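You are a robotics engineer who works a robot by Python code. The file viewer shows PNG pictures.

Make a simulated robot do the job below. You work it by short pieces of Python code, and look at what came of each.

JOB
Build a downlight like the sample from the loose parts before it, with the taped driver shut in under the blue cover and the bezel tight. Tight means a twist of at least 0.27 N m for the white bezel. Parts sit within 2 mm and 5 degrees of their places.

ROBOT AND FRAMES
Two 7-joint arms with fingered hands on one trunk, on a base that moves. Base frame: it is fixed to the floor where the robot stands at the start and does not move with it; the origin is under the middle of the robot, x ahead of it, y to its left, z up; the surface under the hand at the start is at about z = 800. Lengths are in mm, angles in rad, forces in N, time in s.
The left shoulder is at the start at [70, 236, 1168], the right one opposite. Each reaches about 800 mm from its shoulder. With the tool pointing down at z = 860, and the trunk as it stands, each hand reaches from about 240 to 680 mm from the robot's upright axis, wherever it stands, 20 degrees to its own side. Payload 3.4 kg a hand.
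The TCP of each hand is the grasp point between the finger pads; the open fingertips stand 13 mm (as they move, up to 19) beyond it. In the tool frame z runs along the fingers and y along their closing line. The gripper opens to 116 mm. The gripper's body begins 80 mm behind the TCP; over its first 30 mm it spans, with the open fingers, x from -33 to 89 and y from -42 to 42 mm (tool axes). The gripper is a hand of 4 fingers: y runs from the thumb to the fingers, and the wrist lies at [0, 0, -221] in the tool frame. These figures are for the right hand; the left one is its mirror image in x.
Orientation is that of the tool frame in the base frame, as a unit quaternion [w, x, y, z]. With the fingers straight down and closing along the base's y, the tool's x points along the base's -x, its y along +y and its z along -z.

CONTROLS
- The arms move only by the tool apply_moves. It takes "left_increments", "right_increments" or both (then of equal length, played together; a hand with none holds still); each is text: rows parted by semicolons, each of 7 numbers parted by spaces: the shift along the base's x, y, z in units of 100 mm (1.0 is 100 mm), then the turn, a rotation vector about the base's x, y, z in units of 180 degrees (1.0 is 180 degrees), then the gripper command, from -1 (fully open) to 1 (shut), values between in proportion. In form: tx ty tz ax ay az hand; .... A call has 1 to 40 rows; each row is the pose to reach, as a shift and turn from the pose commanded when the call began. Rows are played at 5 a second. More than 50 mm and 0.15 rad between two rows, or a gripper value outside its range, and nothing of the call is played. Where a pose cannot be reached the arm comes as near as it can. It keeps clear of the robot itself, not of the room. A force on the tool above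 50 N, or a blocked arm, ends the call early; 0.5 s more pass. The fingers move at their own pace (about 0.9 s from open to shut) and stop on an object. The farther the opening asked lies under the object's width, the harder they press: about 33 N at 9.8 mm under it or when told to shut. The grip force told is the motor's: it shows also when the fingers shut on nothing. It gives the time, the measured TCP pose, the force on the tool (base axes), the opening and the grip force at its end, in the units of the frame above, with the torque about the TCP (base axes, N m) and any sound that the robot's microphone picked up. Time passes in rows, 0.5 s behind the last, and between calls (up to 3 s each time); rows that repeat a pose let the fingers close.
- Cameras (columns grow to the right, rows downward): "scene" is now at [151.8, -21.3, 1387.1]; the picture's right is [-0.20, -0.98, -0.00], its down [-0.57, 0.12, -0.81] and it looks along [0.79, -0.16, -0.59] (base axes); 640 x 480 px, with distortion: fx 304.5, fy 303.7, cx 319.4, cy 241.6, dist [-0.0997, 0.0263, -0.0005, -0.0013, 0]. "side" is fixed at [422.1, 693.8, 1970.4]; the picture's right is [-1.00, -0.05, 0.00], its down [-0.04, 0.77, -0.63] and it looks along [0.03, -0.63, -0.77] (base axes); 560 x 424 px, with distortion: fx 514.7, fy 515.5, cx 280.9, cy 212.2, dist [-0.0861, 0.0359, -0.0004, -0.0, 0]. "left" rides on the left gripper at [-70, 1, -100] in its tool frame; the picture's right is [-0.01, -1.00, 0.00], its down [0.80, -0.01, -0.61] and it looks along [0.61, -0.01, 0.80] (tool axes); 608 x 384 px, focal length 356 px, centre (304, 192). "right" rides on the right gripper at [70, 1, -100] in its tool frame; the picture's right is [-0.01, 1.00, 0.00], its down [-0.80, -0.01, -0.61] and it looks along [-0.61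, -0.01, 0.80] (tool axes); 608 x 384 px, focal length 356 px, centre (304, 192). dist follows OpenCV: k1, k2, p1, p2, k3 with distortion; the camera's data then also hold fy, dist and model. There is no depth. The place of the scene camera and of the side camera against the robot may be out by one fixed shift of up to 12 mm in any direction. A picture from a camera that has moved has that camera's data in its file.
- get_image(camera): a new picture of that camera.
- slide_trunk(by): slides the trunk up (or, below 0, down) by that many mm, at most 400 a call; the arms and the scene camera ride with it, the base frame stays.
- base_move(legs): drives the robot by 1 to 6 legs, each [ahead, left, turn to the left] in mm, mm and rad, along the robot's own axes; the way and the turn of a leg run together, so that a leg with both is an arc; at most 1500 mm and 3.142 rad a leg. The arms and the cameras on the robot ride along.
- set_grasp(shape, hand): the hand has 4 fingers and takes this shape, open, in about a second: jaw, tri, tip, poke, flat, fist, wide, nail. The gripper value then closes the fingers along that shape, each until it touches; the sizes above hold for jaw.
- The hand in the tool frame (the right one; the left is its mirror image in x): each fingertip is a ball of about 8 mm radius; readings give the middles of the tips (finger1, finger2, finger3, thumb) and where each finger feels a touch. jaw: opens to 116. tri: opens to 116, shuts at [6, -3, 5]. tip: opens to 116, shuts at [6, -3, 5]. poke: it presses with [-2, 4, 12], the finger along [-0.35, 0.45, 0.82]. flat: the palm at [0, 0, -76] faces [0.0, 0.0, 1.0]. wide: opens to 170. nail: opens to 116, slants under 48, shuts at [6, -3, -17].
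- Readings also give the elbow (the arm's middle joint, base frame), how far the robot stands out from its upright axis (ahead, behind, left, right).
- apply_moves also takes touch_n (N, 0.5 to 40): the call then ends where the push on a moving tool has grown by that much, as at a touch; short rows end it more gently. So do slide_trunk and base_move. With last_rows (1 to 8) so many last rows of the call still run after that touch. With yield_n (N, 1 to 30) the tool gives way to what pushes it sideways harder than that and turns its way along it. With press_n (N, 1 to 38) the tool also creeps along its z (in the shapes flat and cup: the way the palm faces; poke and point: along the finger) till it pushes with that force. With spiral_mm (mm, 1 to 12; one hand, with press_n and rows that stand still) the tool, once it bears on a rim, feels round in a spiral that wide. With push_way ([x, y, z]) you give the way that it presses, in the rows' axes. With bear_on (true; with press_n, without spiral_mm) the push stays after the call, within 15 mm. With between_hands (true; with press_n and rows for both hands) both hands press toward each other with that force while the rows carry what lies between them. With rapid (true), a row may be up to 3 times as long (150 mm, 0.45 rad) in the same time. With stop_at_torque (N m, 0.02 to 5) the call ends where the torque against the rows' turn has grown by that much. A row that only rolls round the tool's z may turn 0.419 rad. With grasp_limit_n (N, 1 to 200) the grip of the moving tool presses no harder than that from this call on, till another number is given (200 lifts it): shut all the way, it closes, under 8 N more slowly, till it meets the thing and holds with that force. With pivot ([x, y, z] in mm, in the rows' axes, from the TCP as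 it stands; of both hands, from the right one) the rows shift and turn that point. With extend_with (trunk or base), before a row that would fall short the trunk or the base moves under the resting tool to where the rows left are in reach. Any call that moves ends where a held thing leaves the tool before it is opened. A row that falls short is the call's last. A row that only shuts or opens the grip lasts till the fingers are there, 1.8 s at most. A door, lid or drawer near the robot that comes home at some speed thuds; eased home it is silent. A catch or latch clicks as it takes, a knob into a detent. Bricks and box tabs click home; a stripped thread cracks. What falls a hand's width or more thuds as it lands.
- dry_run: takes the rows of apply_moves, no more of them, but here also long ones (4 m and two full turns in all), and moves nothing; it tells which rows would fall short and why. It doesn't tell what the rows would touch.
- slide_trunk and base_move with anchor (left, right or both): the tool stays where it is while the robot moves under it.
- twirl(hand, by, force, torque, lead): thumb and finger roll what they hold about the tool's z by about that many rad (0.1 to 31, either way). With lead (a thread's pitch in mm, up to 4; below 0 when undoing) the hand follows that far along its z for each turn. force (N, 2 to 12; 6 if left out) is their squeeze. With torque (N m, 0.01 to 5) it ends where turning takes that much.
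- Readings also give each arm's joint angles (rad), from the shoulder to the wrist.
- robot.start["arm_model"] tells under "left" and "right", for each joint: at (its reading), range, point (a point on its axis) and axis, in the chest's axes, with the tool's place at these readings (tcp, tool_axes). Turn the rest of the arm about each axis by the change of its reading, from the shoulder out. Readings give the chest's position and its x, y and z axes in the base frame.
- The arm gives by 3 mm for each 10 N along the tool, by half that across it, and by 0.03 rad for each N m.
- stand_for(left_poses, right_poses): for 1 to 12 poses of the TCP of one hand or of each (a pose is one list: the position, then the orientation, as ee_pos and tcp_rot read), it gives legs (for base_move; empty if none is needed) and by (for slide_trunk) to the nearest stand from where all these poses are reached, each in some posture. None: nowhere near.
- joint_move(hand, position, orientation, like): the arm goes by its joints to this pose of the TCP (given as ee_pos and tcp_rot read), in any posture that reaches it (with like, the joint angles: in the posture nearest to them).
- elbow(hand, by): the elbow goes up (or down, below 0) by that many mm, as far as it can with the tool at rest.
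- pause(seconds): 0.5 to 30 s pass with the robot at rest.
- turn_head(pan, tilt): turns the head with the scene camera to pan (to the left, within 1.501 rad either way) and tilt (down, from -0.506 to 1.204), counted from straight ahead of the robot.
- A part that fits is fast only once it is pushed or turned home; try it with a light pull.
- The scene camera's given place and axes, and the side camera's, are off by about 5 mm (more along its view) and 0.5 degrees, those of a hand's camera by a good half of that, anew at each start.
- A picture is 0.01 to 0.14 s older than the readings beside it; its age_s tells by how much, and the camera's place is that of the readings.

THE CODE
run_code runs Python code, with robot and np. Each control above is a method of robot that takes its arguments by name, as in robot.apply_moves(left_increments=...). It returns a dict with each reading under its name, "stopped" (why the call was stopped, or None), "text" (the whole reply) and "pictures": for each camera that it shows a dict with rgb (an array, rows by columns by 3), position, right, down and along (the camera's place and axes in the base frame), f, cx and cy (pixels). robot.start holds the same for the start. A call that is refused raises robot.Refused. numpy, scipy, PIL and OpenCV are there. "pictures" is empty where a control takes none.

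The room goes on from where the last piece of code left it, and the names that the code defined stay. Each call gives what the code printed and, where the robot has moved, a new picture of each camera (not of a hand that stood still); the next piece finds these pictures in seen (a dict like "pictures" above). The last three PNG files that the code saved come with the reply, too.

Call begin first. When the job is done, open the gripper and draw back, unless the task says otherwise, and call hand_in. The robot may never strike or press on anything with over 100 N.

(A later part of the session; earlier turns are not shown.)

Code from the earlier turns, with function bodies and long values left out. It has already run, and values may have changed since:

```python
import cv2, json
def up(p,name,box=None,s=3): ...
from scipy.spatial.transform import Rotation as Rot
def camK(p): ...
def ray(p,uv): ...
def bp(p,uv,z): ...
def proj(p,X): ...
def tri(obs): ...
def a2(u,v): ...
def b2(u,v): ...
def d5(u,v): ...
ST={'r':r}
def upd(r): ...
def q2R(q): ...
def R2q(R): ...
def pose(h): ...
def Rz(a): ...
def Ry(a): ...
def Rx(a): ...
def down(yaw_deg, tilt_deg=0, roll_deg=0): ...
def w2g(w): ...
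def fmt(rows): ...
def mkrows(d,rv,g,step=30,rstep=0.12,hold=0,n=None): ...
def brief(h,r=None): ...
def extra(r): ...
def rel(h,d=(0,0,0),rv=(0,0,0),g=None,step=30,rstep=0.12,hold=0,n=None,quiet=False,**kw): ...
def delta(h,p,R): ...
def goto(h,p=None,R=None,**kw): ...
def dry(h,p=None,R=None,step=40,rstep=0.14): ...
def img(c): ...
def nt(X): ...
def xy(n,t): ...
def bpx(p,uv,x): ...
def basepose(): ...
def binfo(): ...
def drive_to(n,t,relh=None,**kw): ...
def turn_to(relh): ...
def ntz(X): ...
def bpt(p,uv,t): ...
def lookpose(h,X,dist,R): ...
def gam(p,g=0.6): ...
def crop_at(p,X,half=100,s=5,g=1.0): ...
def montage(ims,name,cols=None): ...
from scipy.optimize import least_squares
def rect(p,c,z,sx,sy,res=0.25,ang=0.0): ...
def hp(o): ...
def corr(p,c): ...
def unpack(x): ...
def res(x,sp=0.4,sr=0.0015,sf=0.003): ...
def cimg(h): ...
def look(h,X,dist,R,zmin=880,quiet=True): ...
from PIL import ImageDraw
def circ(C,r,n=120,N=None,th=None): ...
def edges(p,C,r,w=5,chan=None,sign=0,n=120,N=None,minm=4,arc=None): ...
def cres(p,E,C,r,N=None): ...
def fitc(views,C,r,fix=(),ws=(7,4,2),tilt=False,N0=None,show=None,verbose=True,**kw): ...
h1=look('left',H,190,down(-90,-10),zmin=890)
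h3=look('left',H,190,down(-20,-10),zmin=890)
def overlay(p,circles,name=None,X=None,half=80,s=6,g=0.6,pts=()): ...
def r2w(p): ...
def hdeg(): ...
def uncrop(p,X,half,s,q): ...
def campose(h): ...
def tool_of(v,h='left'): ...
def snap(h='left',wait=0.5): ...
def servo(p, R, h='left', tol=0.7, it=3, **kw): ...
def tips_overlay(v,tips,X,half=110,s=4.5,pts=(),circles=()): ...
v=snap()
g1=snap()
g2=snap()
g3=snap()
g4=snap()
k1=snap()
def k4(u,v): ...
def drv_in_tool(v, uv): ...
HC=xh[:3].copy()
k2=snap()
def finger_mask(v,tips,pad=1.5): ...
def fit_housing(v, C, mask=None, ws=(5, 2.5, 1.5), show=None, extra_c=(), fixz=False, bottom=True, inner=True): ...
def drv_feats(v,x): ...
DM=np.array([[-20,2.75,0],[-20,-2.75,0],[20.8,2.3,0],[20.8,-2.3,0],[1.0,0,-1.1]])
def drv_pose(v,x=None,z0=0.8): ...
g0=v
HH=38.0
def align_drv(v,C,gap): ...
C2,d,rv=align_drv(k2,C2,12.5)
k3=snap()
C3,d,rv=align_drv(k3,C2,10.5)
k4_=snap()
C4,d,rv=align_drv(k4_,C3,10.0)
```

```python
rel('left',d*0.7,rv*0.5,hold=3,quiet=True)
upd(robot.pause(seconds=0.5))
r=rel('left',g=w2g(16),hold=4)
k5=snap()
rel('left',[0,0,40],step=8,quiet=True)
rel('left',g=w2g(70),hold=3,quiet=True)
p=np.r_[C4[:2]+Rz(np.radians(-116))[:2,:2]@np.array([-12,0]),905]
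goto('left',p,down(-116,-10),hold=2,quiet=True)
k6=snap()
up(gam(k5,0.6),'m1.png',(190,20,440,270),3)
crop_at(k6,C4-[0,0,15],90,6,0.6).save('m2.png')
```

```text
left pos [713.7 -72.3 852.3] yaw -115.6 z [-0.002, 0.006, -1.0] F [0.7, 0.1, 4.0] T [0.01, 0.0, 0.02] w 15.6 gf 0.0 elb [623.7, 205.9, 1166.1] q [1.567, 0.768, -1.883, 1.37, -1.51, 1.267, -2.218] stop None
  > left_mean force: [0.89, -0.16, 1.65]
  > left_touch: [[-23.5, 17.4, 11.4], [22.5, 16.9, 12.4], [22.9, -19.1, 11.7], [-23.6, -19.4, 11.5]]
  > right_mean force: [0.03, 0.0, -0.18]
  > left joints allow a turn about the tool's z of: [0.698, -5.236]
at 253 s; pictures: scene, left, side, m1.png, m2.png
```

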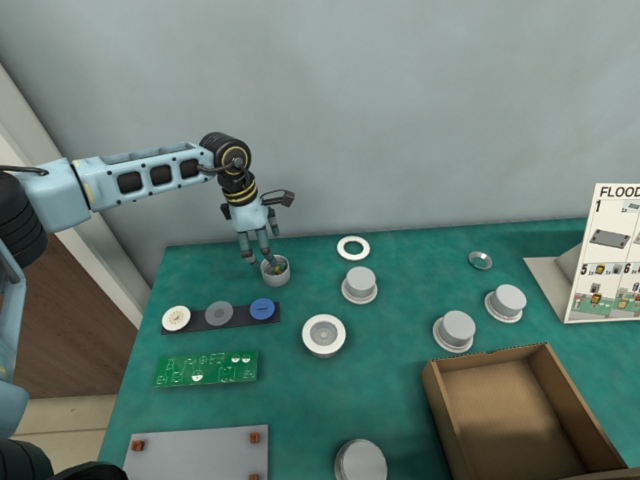

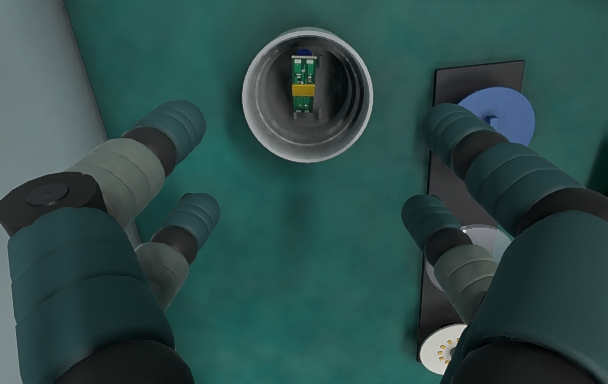

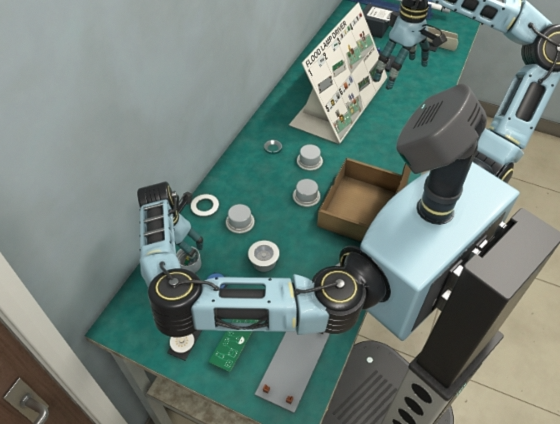

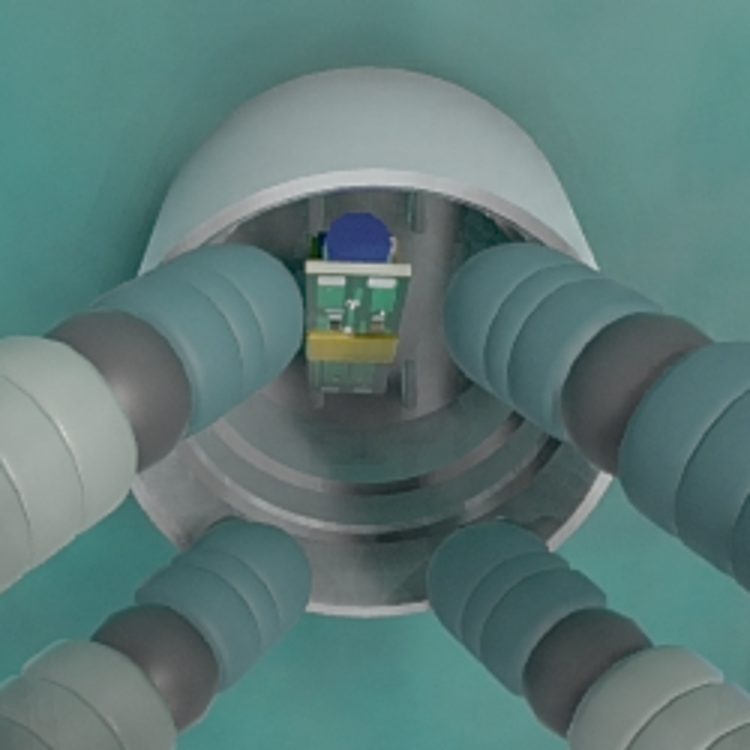

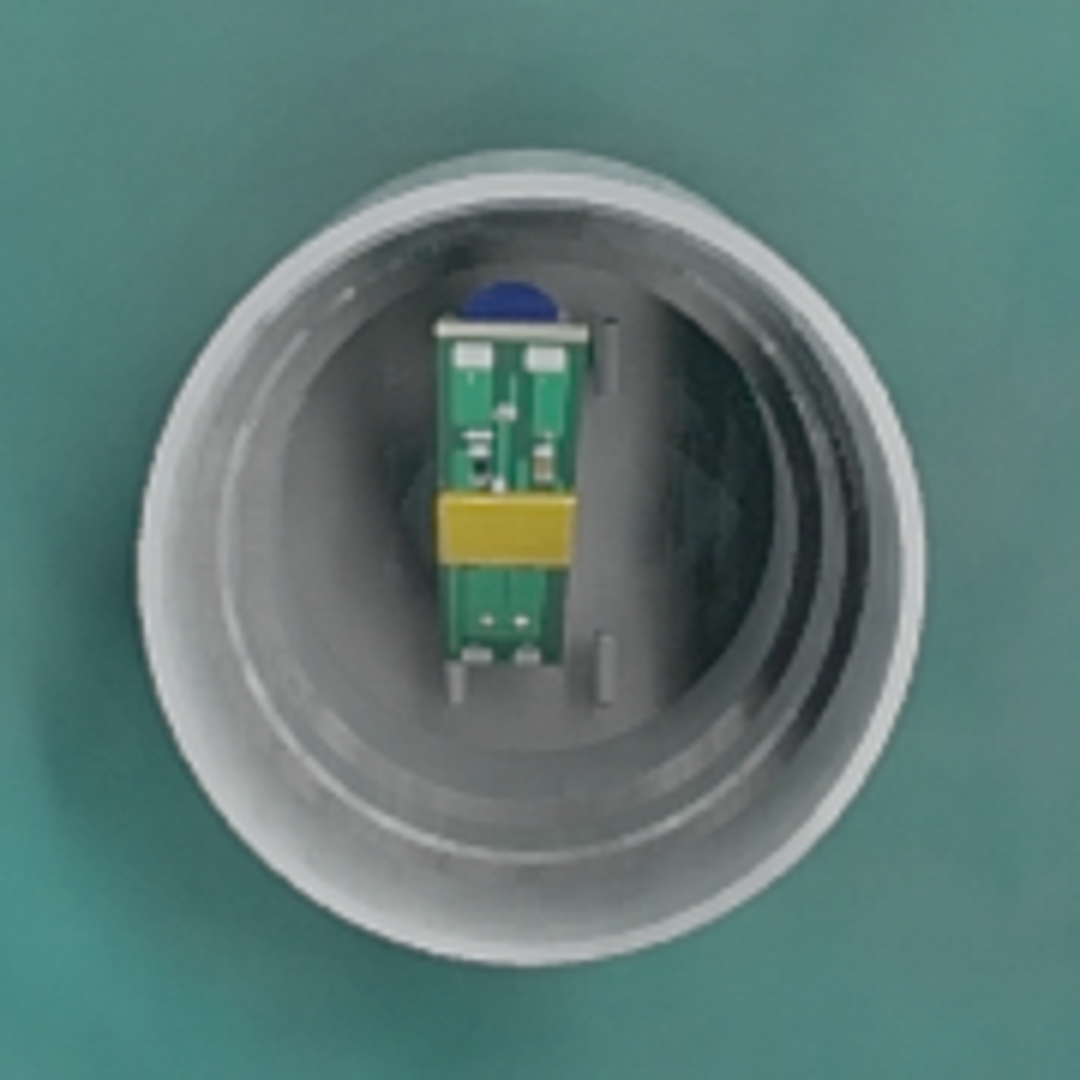

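```python
rel('left',g=-1,hold=3,quiet=True)
Xc=C4-[0,0,20]
k7=look('left',Xc,195,down(-116,-37),zmin=885)
k8=look('left',Xc,200,down(-70,-15),zmin=885)
k9=look('left',Xc,200,down(-26,-12),zmin=885)
k10=look('left',Xc,200,down(30,-15),zmin=885)
montage([crop_at(v,Xc,65,7,0.55) for v in (k7,k8,k9,k10) if v is not None],'m1.png',2)
brief('left')
```

```text
left pos [742.3 -57.5 891.4] yaw 30.5 z [0.224, 0.137, -0.965] F [0.7, -0.9, -0.3] T [-0.03, 0.01, 0.01] w 116.0 gf 0.0 elb [625.3, 199.1, 1192.8] q [1.696, 0.74, -1.976, 1.447, -1.681, 1.382, 0.466] stop None
at 264 s; pictures: scene, left, side, m1.png
```

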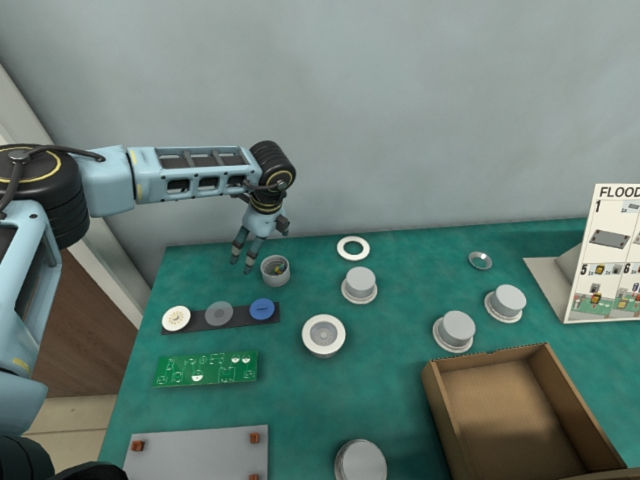

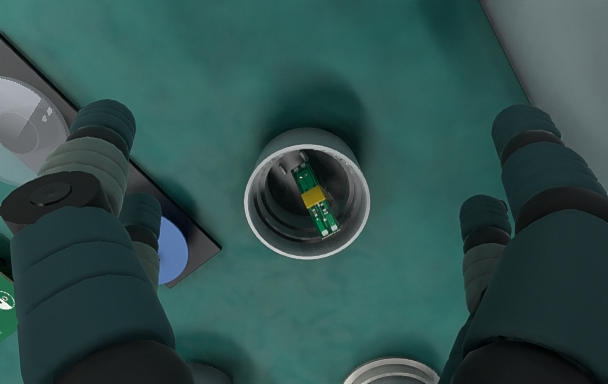

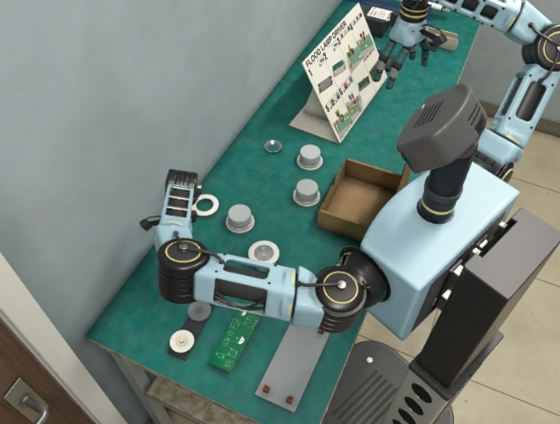

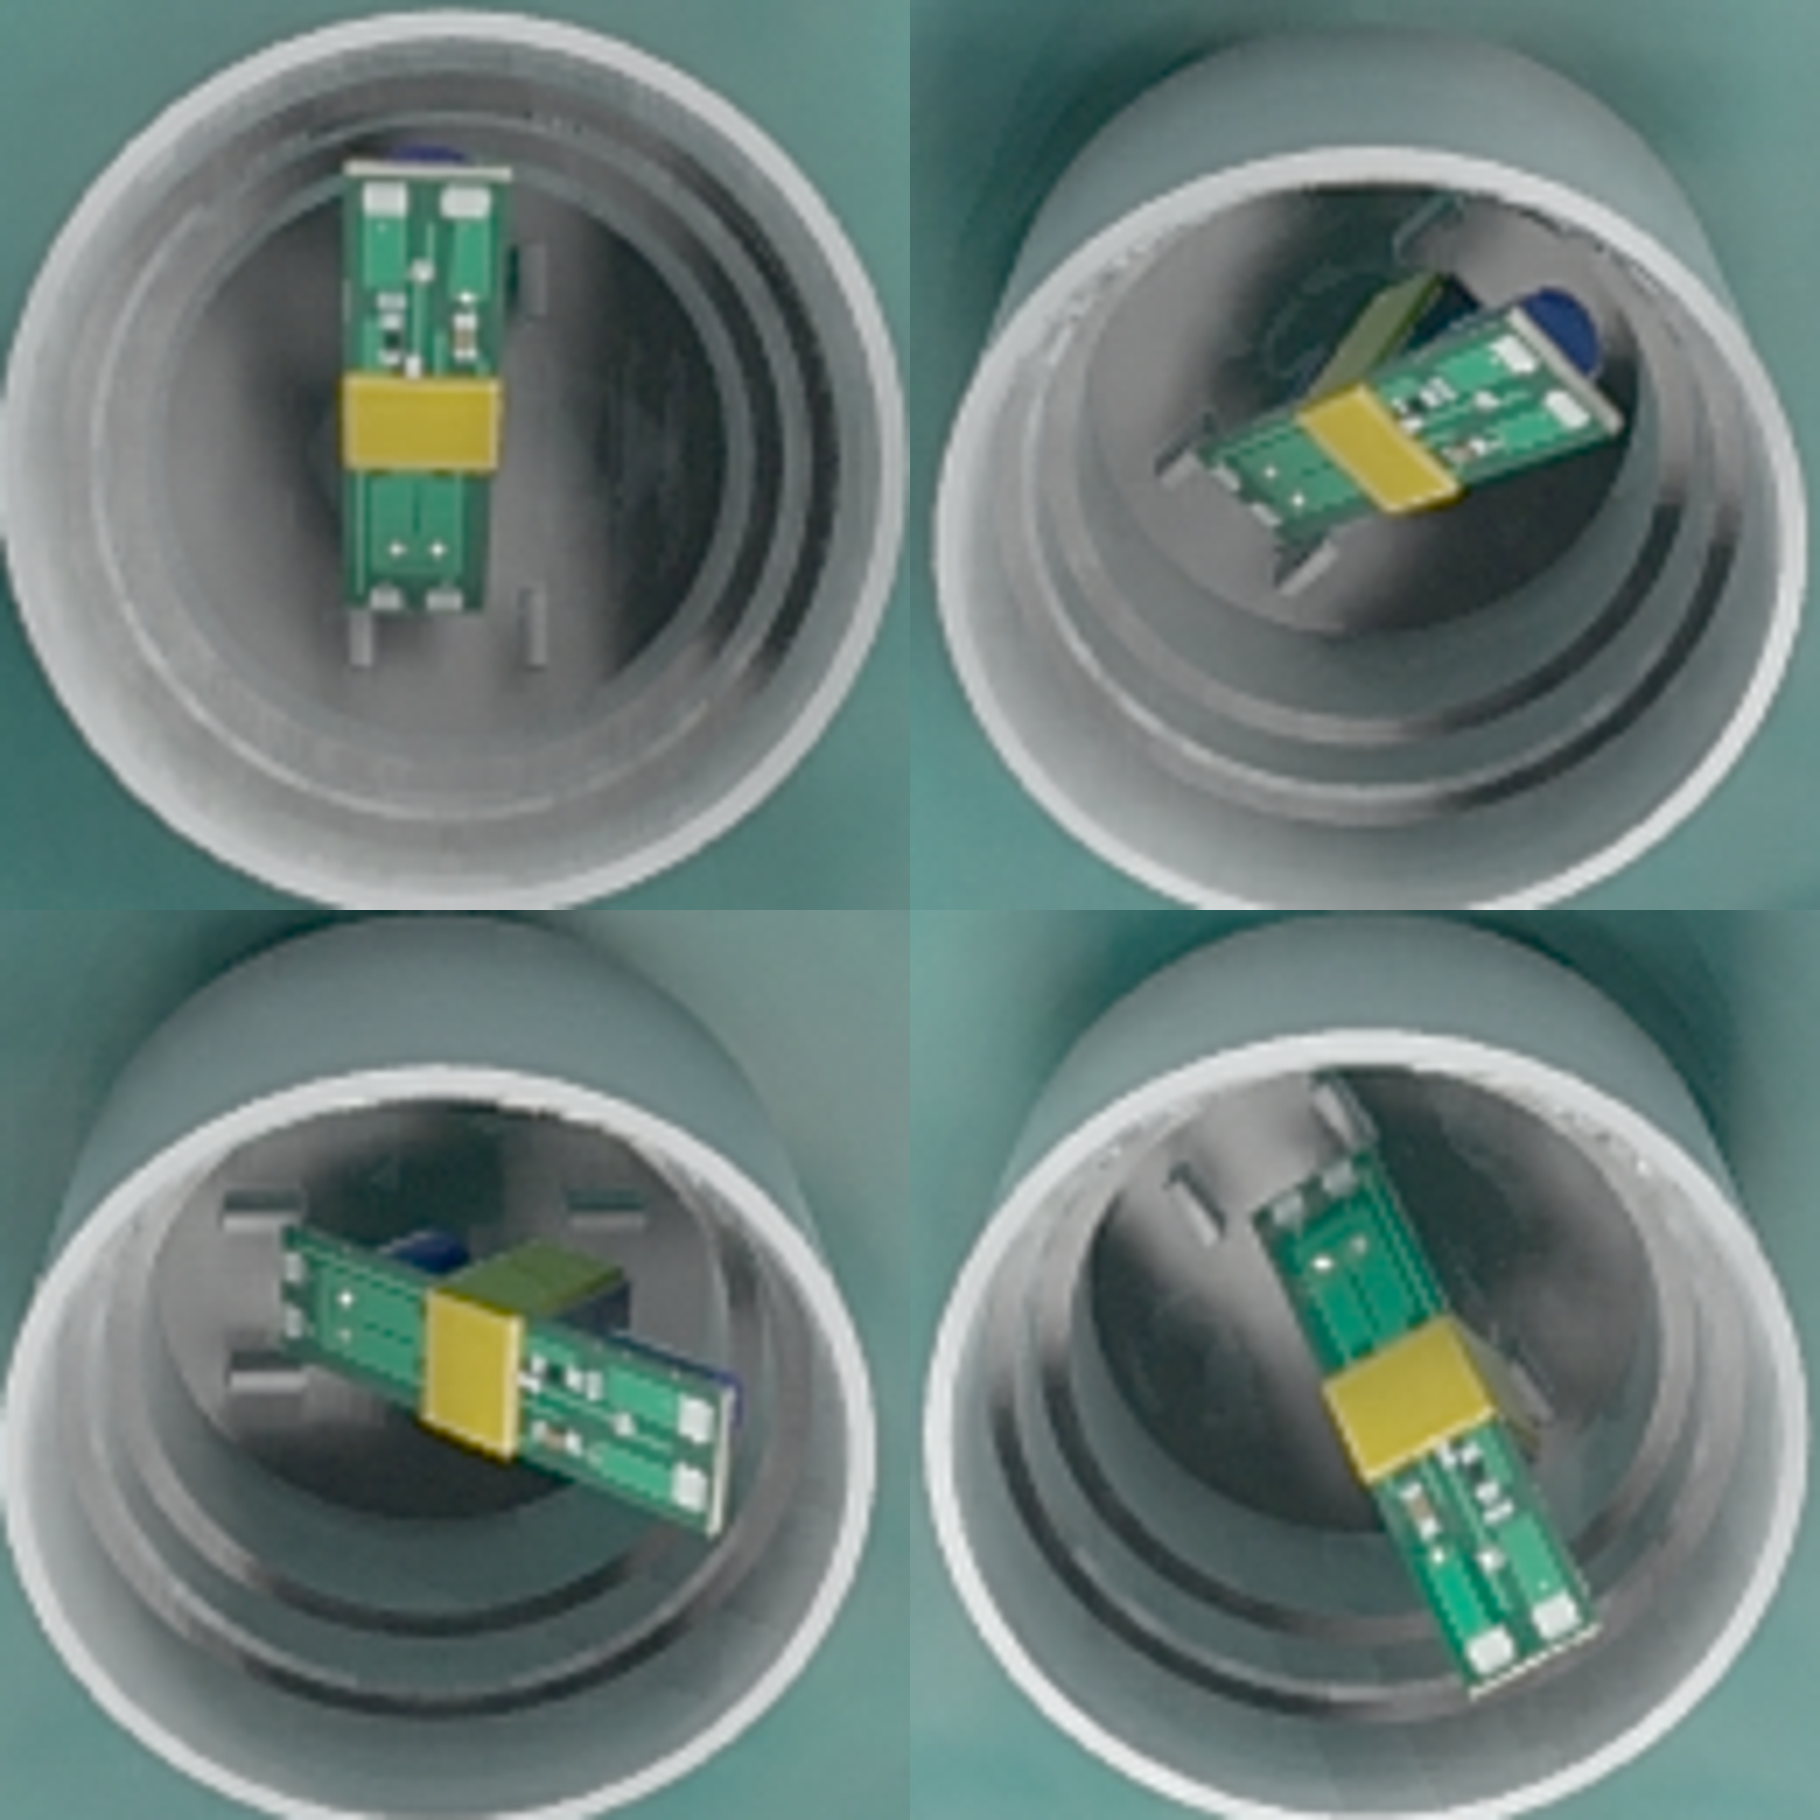

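```python
def anchored(v,C0,Cref,**kw):
    x_=fitc([v],C0,32.0,fix=('r',),ws=(6,3,2),chan=[1,-0.3,0],sign=-1,minm=2,**kw)
    q=dict(v);q['position']=v['position']-(x_[:3]-Cref);return q
Cref=np.array([713,-72.5,841.])
KV=[anchored(v,C4,Cref) for v in (k7,k8,k9,k10)]
raw=(k7,k8,k9,k10);offs=[(0,0),(910,0),(0,910),(910,910)]
def hf(X,ang=-115.8):
    # housing frame: a along the slot (toward the raised end), b to its left, z from the rim
    return Rz(np.radians(-ang))@(np.array(X)-Cref)
def mt(q): 
    X,e=tri([(KV[i],uncrop(raw[i],Xc,65,7,(q[i][0]-offs[i][0],q[i][1]-offs[i][1]))) for i in range(4) if q[i] is not None]);return hf(X),np.abs(e).max()
print('pad NL',mt([(384,200),(1566,408),(689,1487),(1487,1648)]))
print('pad NR',mt([(465,202),(1514,354),(696,1416),(1553,1614)]))
print('pad FL',mt([(385,598),(1265,513),(292,1320),(1292,1207)]))
print('pad FR',mt([(444,600),(1227,474),(294,1269),(1338,1178)]))
print('tape NL',mt([(342,378),(1462,494),(512,1455),(1366,1482)]))
print('tape NR',mt([(502,381),(1362,388),(518,1320),(1495,1409)]))
print('tape FL',mt([(345,468),(1391,512),(420,1417),(1324,1384)]))
print('tape FR',mt([(496,470),(1298,413),(428,1291),(1449,1317)]))
print('tape bottom NR',mt([None,(1440,272),(625,1270),None]))
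print('rib FR',mt([(532,632),(1181,470),(262,1218),(1333,1110)]))
print('rib FL',mt([(362,628),(1308,568),(267,1382),(1203,1212)]))
print('rib NR',mt([(533,280),None,(606,1215),None]))
```

```text
C [713.02 -73.03 841.76] r 32.00  n [120] med 0.05 inl 1.00
C [712.36 -72.07 840.31] r 32.00  n [120] med 0.05 inl 1.00
C [713.32 -71.29 840.72] r 32.00  n [120] med 0.04 inl 1.00
C [712.68 -72.35 840.15] r 32.00  n [120] med 0.06 inl 1.00
pad NL (array([18.15,  1.64,  2.86]), np.float64(6.5))
pad NR (array([19.19,  2.26, -5.25]), np.float64(6.3))
pad FL (array([-11.47,   2.5 , -23.95]), np.float64(4.5))
pad FR (array([-11.79,   2.91, -31.95]), np.float64(4.6))
tape NL (array([ 5.63,  1.73, -1.87]), np.float64(12.3))
tape NR (array([  6.55,   2.86, -19.6 ]), np.float64(12.8))
tape FL (array([-0.9 ,  1.95, -7.85]), np.float64(11.3))
tape FR (array([ -0.4 ,   3.13, -25.02]), np.float64(12.4))
tape bottom NR (array([ 15.08,   7.48, -21.83]), np.float64(0.1))
rib FR (array([-15.73,   1.14, -43.34]), np.float64(14.3))
rib FL (array([-13.44,  -0.26, -19.07]), np.float64(12.8))
rib NR (array([ 17.22,  -9.04, -73.78]), np.float64(0.8))
at 264 s; pictures: none, as the robot has not moved
```

```python
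print('pad NL',mt([(384,200),(1514,354),(696,1416),(1553,1614)]))
print('pad NR',mt([(465,202),(1566,408),(689,1487),(1487,1648)]))
print('pad FL',mt([(385,598),(1227,474),(294,1269),(1338,1178)]))
print('pad FR',mt([(444,600),(1265,513),(292,1320),(1292,1207)]))
print('tape NL',mt([(342,378),(1362,388),(518,1320),(1495,1409)]))
print('tape NR',mt([(502,381),(1462,494),(512,1455),(1366,1482)]))
print('tape FL',mt([(345,468),(1298,413),(428,1291),(1449,1317)]))
print('tape FR',mt([(496,470),(1391,512),(420,1417),(1324,1384)]))
print('tape bottom NL',mt([None,(1440,272),(625,1270),None]))
print('rib FL',mt([(362,628),(1181,470),(262,1218),(1333,1110)]))
print('rib FR',mt([(532,632),(1308,568),(267,1382),(1203,1212)]))
print('board NL',mt([(346,174),(1503,318),(722,1391),(1593,1627)]))
print('board NR',mt([(509,181),(1612,431),(711,1536),(1471,1690)]))
```

```text
pad NL (array([18.77,  4.75, -1.37]), np.float64(0.4))
pad NR (array([18.61, -1.01, -1.43]), np.float64(0.3))
pad FL (array([-11.57,   4.97, -28.17]), np.float64(0.3))
pad FR (array([-11.71,   0.32, -28.02]), np.float64(0.3))
tape NL (array([  6.27,   7.83, -11.59]), np.float64(0.7))
tape NR (array([  5.99,  -3.95, -11.63]), np.float64(0.5))
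tape FL (array([ -0.42,   7.93, -17.06]), np.float64(0.4))
tape FR (array([ -0.89,  -3.54, -17.6 ]), np.float64(0.6))
tape bottom NL (array([ 15.08,   7.48, -21.83]), np.float64(0.1))
rib FL (array([-15.  ,   6.99, -33.19]), np.float64(1.0))
rib FR (array([-14.3 ,  -7.15, -31.98]), np.float64(0.6))
board NL (array([20.42,  7.42,  0.16]), np.float64(0.9))
board NR (array([20.11, -3.88,  0.46]), np.float64(0.5))
at 264 s; pictures: none, as the robot has not moved
```

```python
SA=-115.8
def hw(a,b,z,C=None):
    C=Cref if C is None else C
    return C+Rz(np.radians(SA))@np.array([a,b,z],float)
F1=np.array([-19,66,5.])
Rn=down(SA+270)
rel('left',[-20,10,30],quiet=True)
p=hw(0,17.5,45)-Rn@F1;print(p,ntz(p))
dry('left',p+[0,0,20],Rn)
goto('left',p+[0,0,20],Rn,quiet=True)
n1=servo(p,Rn,it=2)
brief('left');print(ST['r']['left_fingertips'])
up(gam(n1,0.6),'m1.png',None,3)
```

```text
[774.59 -28.96 891.  ] [727.18 268.39 891.  ]
every row is in reach
left fingertips at the last pose, as now bent (base frame): [[729.0, -80.0, 905.0], [763.0, -97.0, 904.0], [821.0, 22.0, 904.0], [788.0, 38.0, 904.0]]
left pos [774.8 -29.2 890.2] yaw 154.6 z [0.007, -0.004, -1.0] F [0.1, 0.0, -0.9] T [-0.02, 0.03, -0.03] w 116.0 gf 0.1 elb [626.1, 232.0, 1181.5] q [1.674, 0.86, -1.925, 1.274, -1.429, 1.319, 2.288] stop None
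[[-19.5, 66.6, 5.0], [18.6, 65.5, 5.2], [19.2, -66.1, 5.7], [-18.4, -66.1, 4.1]]
at 273 s; pictures: scene, left, side, m1.png
```

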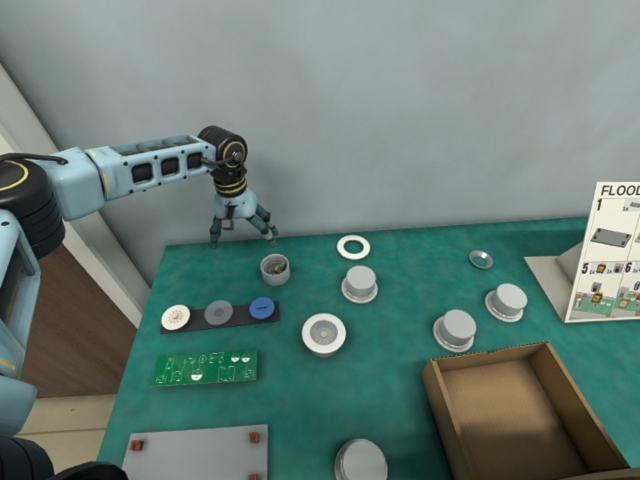

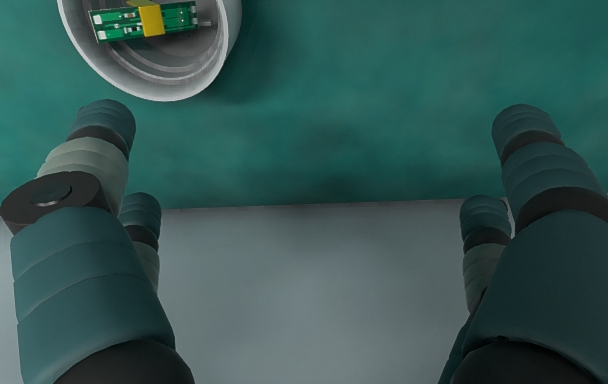

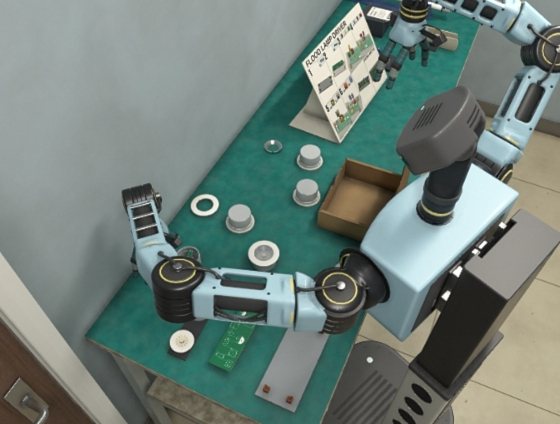

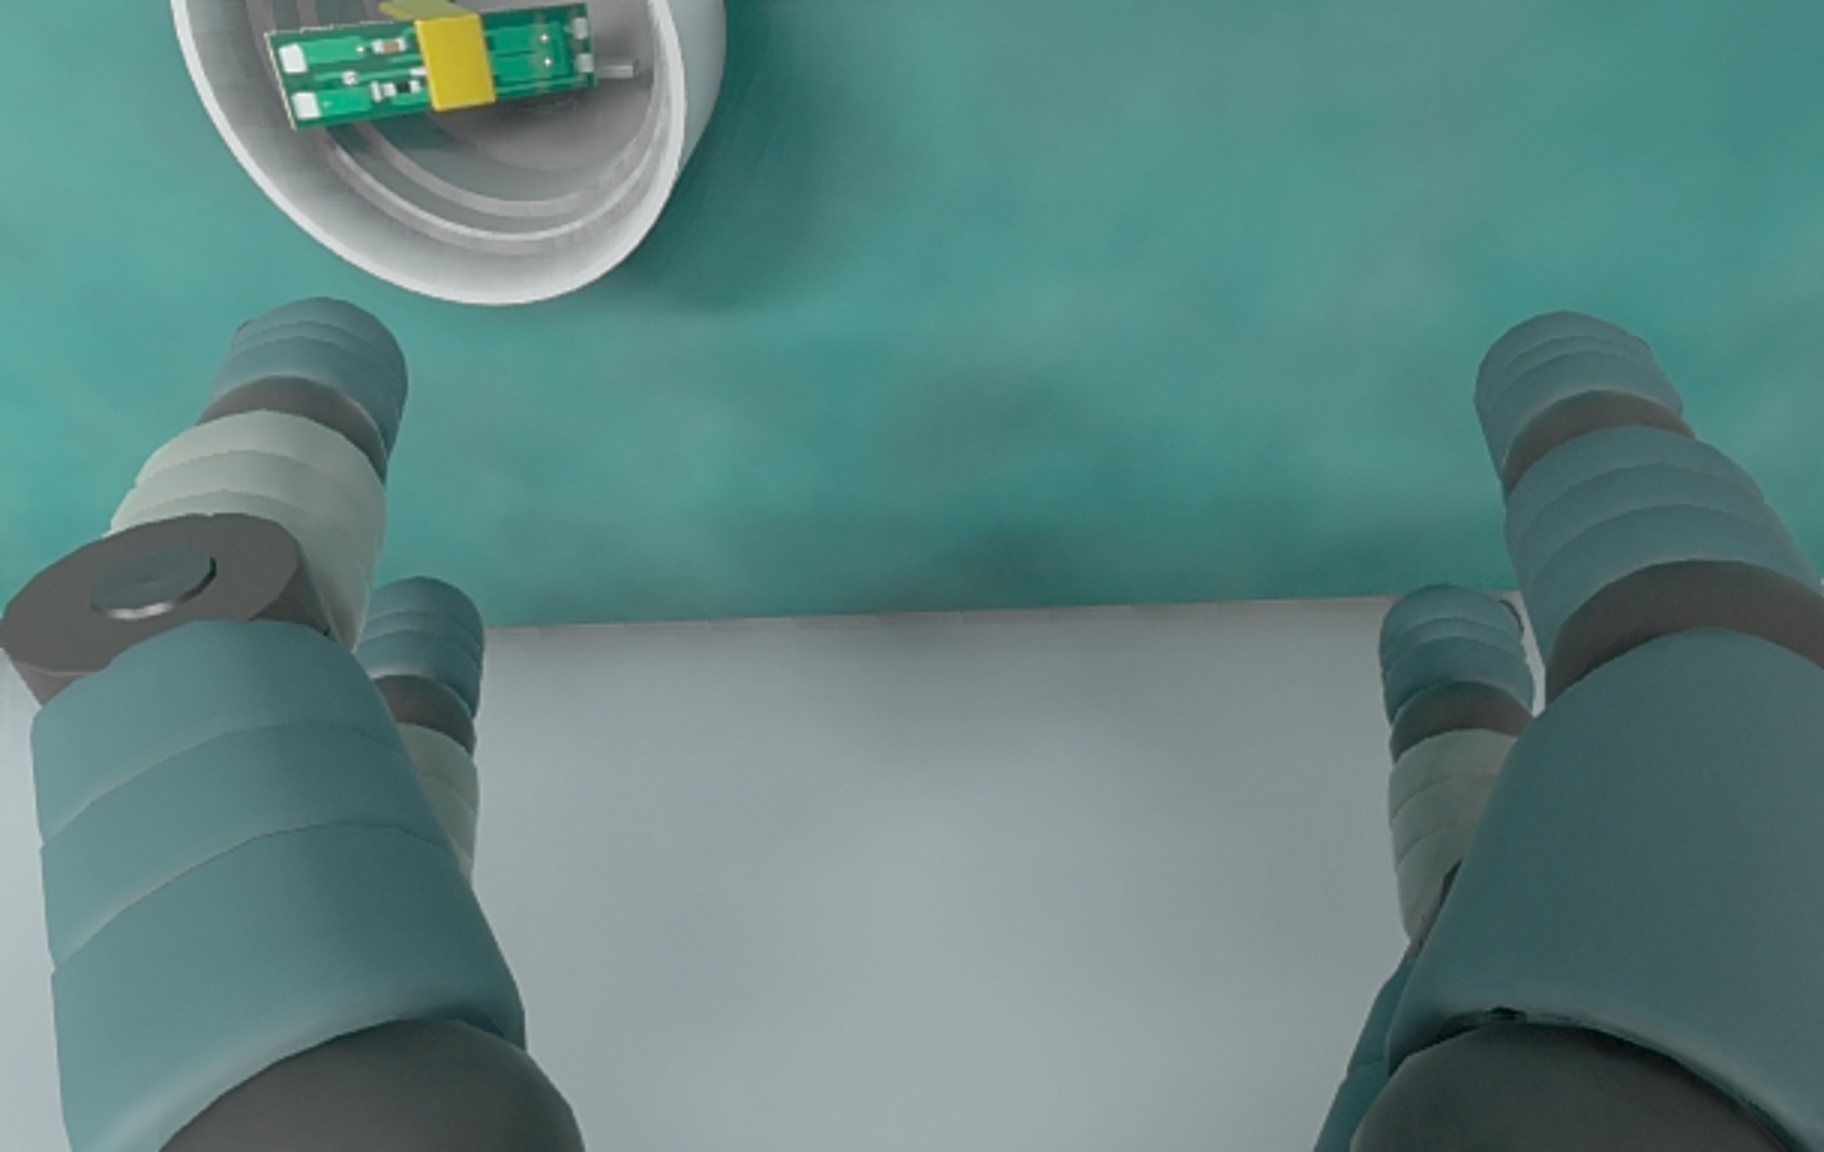

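```python
F1=np.array([-19.1,66.3,5.])
def rim(v,C0,ws=(6,3,2),show=None,verbose=True):
    M=finger_mask(v,ST['r']['left_fingertips'])
    x_=fitc([v],C0,32.0,fix=('r',),ws=ws,chan=[1,-0.3,0],sign=-1,minm=2,arc=lambda th,U:M[int(np.clip(U[1],0,383)),int(np.clip(U[0],0,607))]==0,show=show,verbose=verbose)
    return x_[:3]
def hfC(X,C): return Rz(np.radians(-SA))@(np.array(X)-C)
def tip_h(v,C,F=F1): return hfC(v['p']+v['R']@F,C)
def move_h(d,**kw): return rel('left',Rz(np.radians(SA))@np.array(d,float),**kw)
move_h([0,0,-30],step=8,hold=2,quiet=True)
n2=snap();Cn=rim(n2,Cref);t_=tip_h(n2,Cn);print(t_)
move_h(np.array([0,17.7,2])-t_,step=3,hold=2,quiet=True,touch_n=2.5)
n3=snap();Cn=rim(n3,Cn,show='m2.png');t_=tip_h(n3,Cn);print(t_)
tips_overlay(n3,[F1],Cn,half=110,s=4.5,circles=[(Cn,32)]).save('m1.png')
```

```text
C [712.58 -69.62 840.08] r 32.00  n [56] med 0.08 inl 1.00
[ 0.87 19.2  14.71]
C [712.75 -70.96 841.61] r 32.00  n [47] med 0.07 inl 1.00
[ 0.41 18.61  1.89]
at 277 s; pictures: scene, left, side, m2.png, m1.png
```

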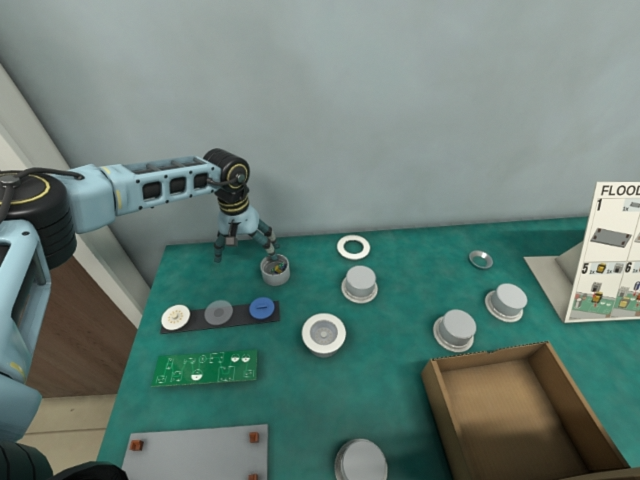

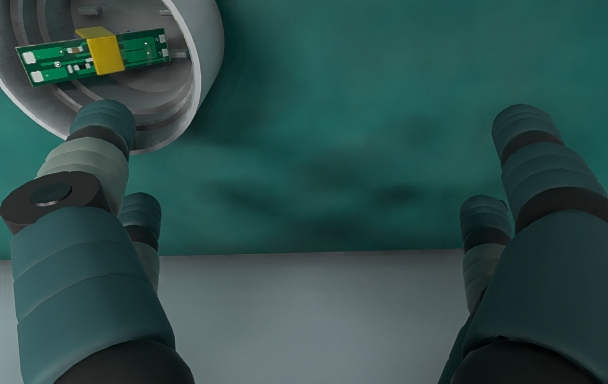

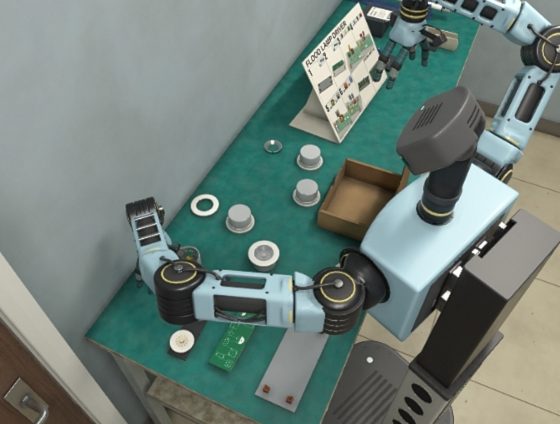

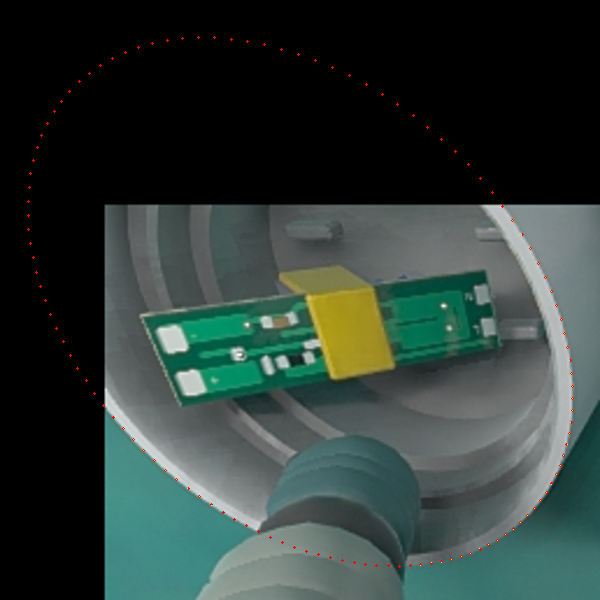

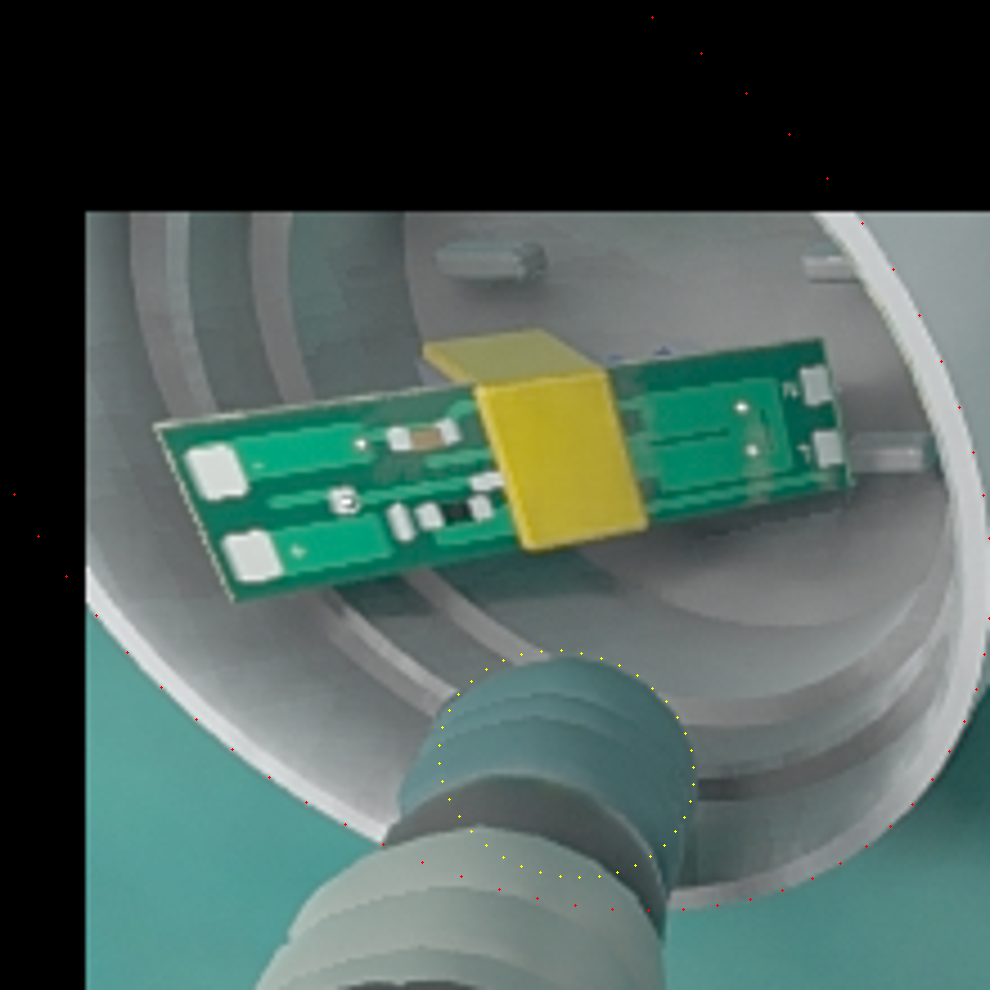

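```python
move_h(np.array([0,17.0,-21])-t_,step=2,hold=2,quiet=True,touch_n=2.5)
n4=snap();Cn=rim(n4,Cn);t_=tip_h(n4,Cn);print(t_,ST['r']['left_mean force'],ST['r'].get('left_touch') if 'left_touch' in ST['r']['text'] else None)
def board_ov(v,C,name=None):
    pts=[hw(-11.57,4.97,-28.17,C),hw(-11.71,0.32,-28.02,C),hw(18.77,4.75,-1.37,C),hw(18.61,-1.01,-1.43,C)]
    return tips_overlay(v,[F1],hw(0,5,-15,C),half=100,s=3.2,circles=[(C,32)],pts=pts)
ims=[board_ov(n4,Cn)]
for i in range(2):
    move_h([0,-1.2,0],n=3,hold=2,quiet=True)
    n5=snap();Cn=rim(n5,Cn);t_=tip_h(n5,Cn);print(t_,ST['r']['left_mean force'],[l for l in ST['r']['text'].split('\n') if 'touch' in l])
    ims.append(board_ov(n5,Cn))
montage(ims,'m1.png',3)
```

```text
C [712.16 -71.15 840.55] r 32.00  n [33] med 0.08 inl 1.00
[  0.35  15.7  -20.27] [0.09, 0.14, 0.11] None
C [711.91 -70.92 841.07] r 32.00  n [34] med 0.06 inl 1.00
[  0.43  14.74 -20.96] [0.08, 0.14, 0.26] []
C [711.35 -70.68 840.8 ] r 32.00  n [34] med 0.07 inl 0.97
[ -0.41  12.93 -20.43] [0.06, -0.15, 0.22] []
at 284 s; pictures: scene, left, side, m1.png
```

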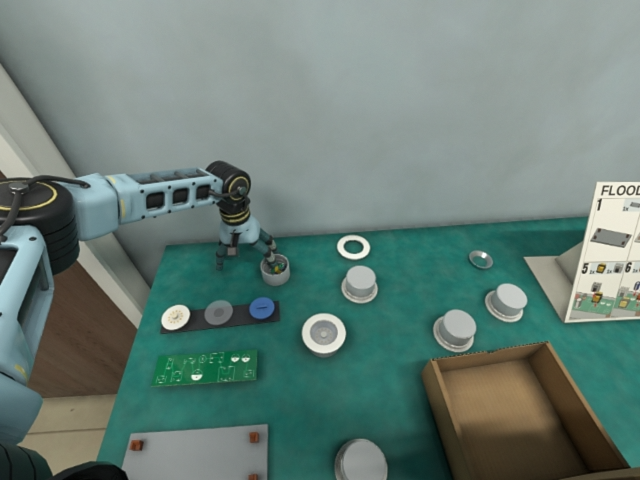

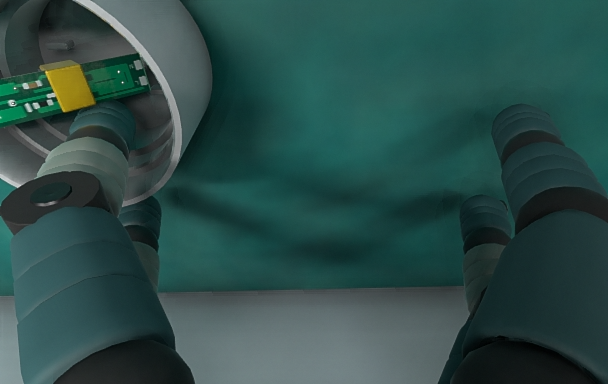

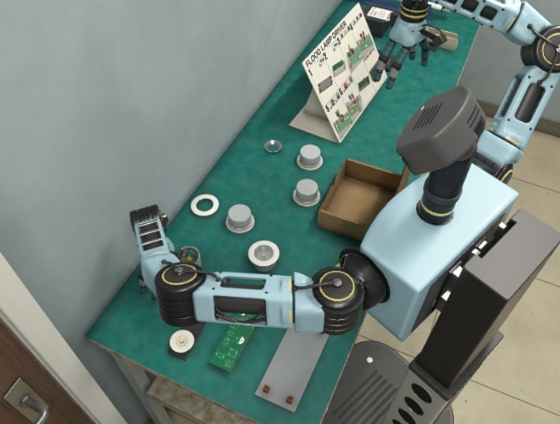

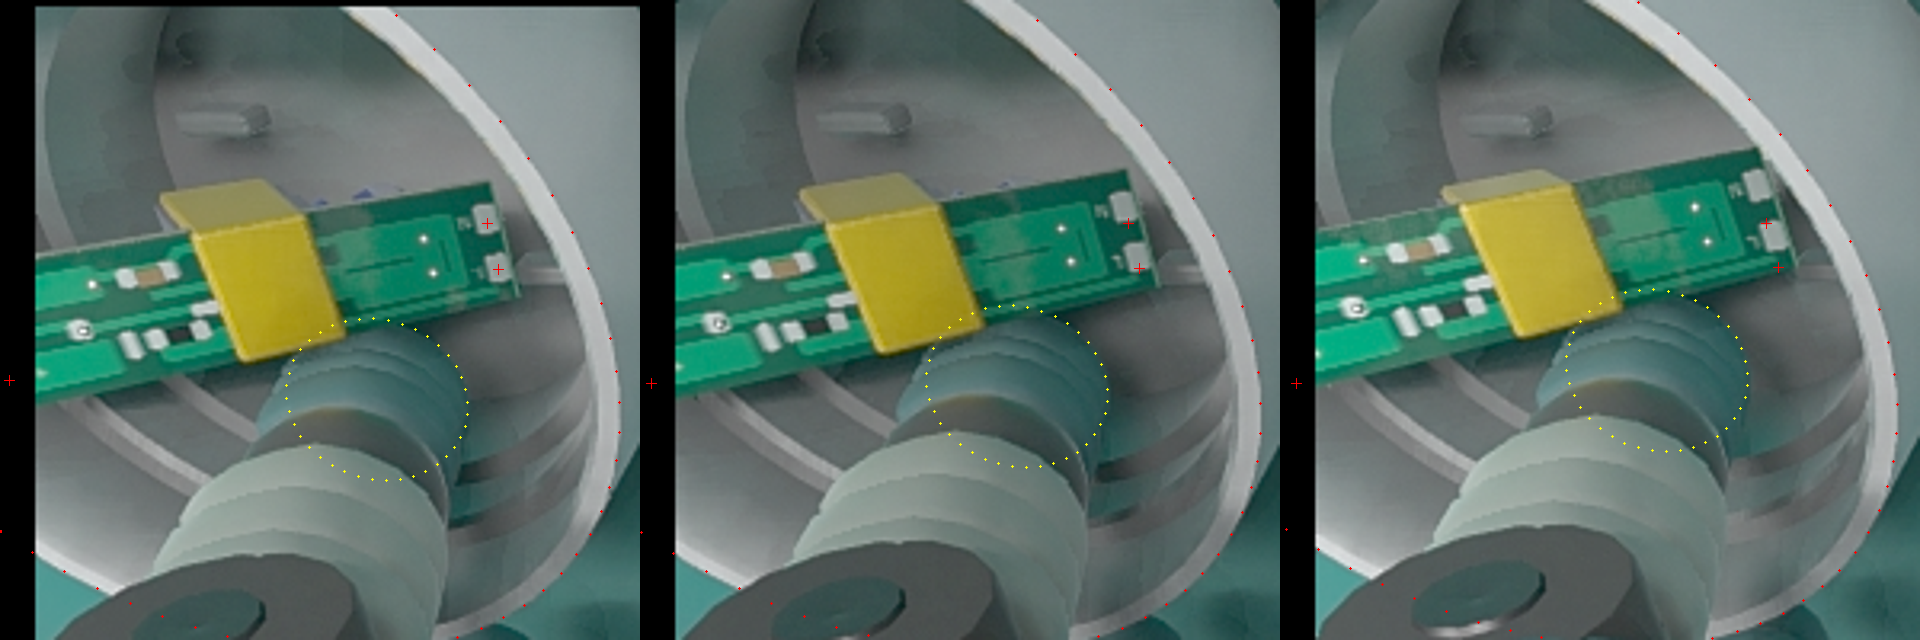

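```python
move_h([0.8,3.0,0],n=4,hold=2,quiet=True)
n6=snap();Cn=rim(n6,Cn);t_=tip_h(n6,Cn);print(t_);ims=[board_ov(n6,Cn)]
# tilt a little about the fingertip so that the other tips rise
rv=Rz(np.radians(SA))@np.radians([3.0,4.0,0])
R1=Rot.from_rotvec(rv).as_matrix()@n6['R']
for nm,t in (('f2',[19,66,5]),('f3',[19,-66,5]),('th',[-19,-66,5])): print(nm,(R1@(np.array(t)-F1))[2])
piv=n6['R']@F1
r=rel('left',[0,0,0],rv,n=4,hold=2,quiet=True,pivot=[float(x) for x in piv])
n7=snap();Cn=rim(n7,Cn);t_=tip_h(n7,Cn);print(t_)
move_h(np.array([1,16.0,-27.5])-t_,step=1,hold=2,quiet=True,touch_n=2.5)
n7=snap();Cn=rim(n7,Cn);t_=tip_h(n7,Cn);print(t_);ims.append(board_ov(n7,Cn))
move_h([0,13.6-t_[1],0],n=5,hold=2,quiet=True)
n8=snap();Cn=rim(n8,Cn);t_=tip_h(n8,Cn);print(t_);ims.append(board_ov(n8,Cn))
montage(ims,'m1.png',3)
```

```text
C [712.6  -71.82 841.01] r 32.00  n [33] med 0.07 inl 1.00
[  0.7   16.36 -20.76]
f2 2.2488058623715723
f3 10.532387714700015
th 8.308261139391961
C [712.75 -72.17 839.98] r 32.00  n [35] med 0.06 inl 1.00
[  0.87  16.27 -20.32]
C [713.4  -70.93 842.03] r 32.00  n [33] med 0.05 inl 1.00
[  1.48  16.41 -27.53]
C [711.77 -70.29 840.4 ] r 32.00  n [35] med 0.07 inl 1.00
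[  0.91  13.48 -27.63]
at 292 s; pictures: scene, left, side, m1.png
```

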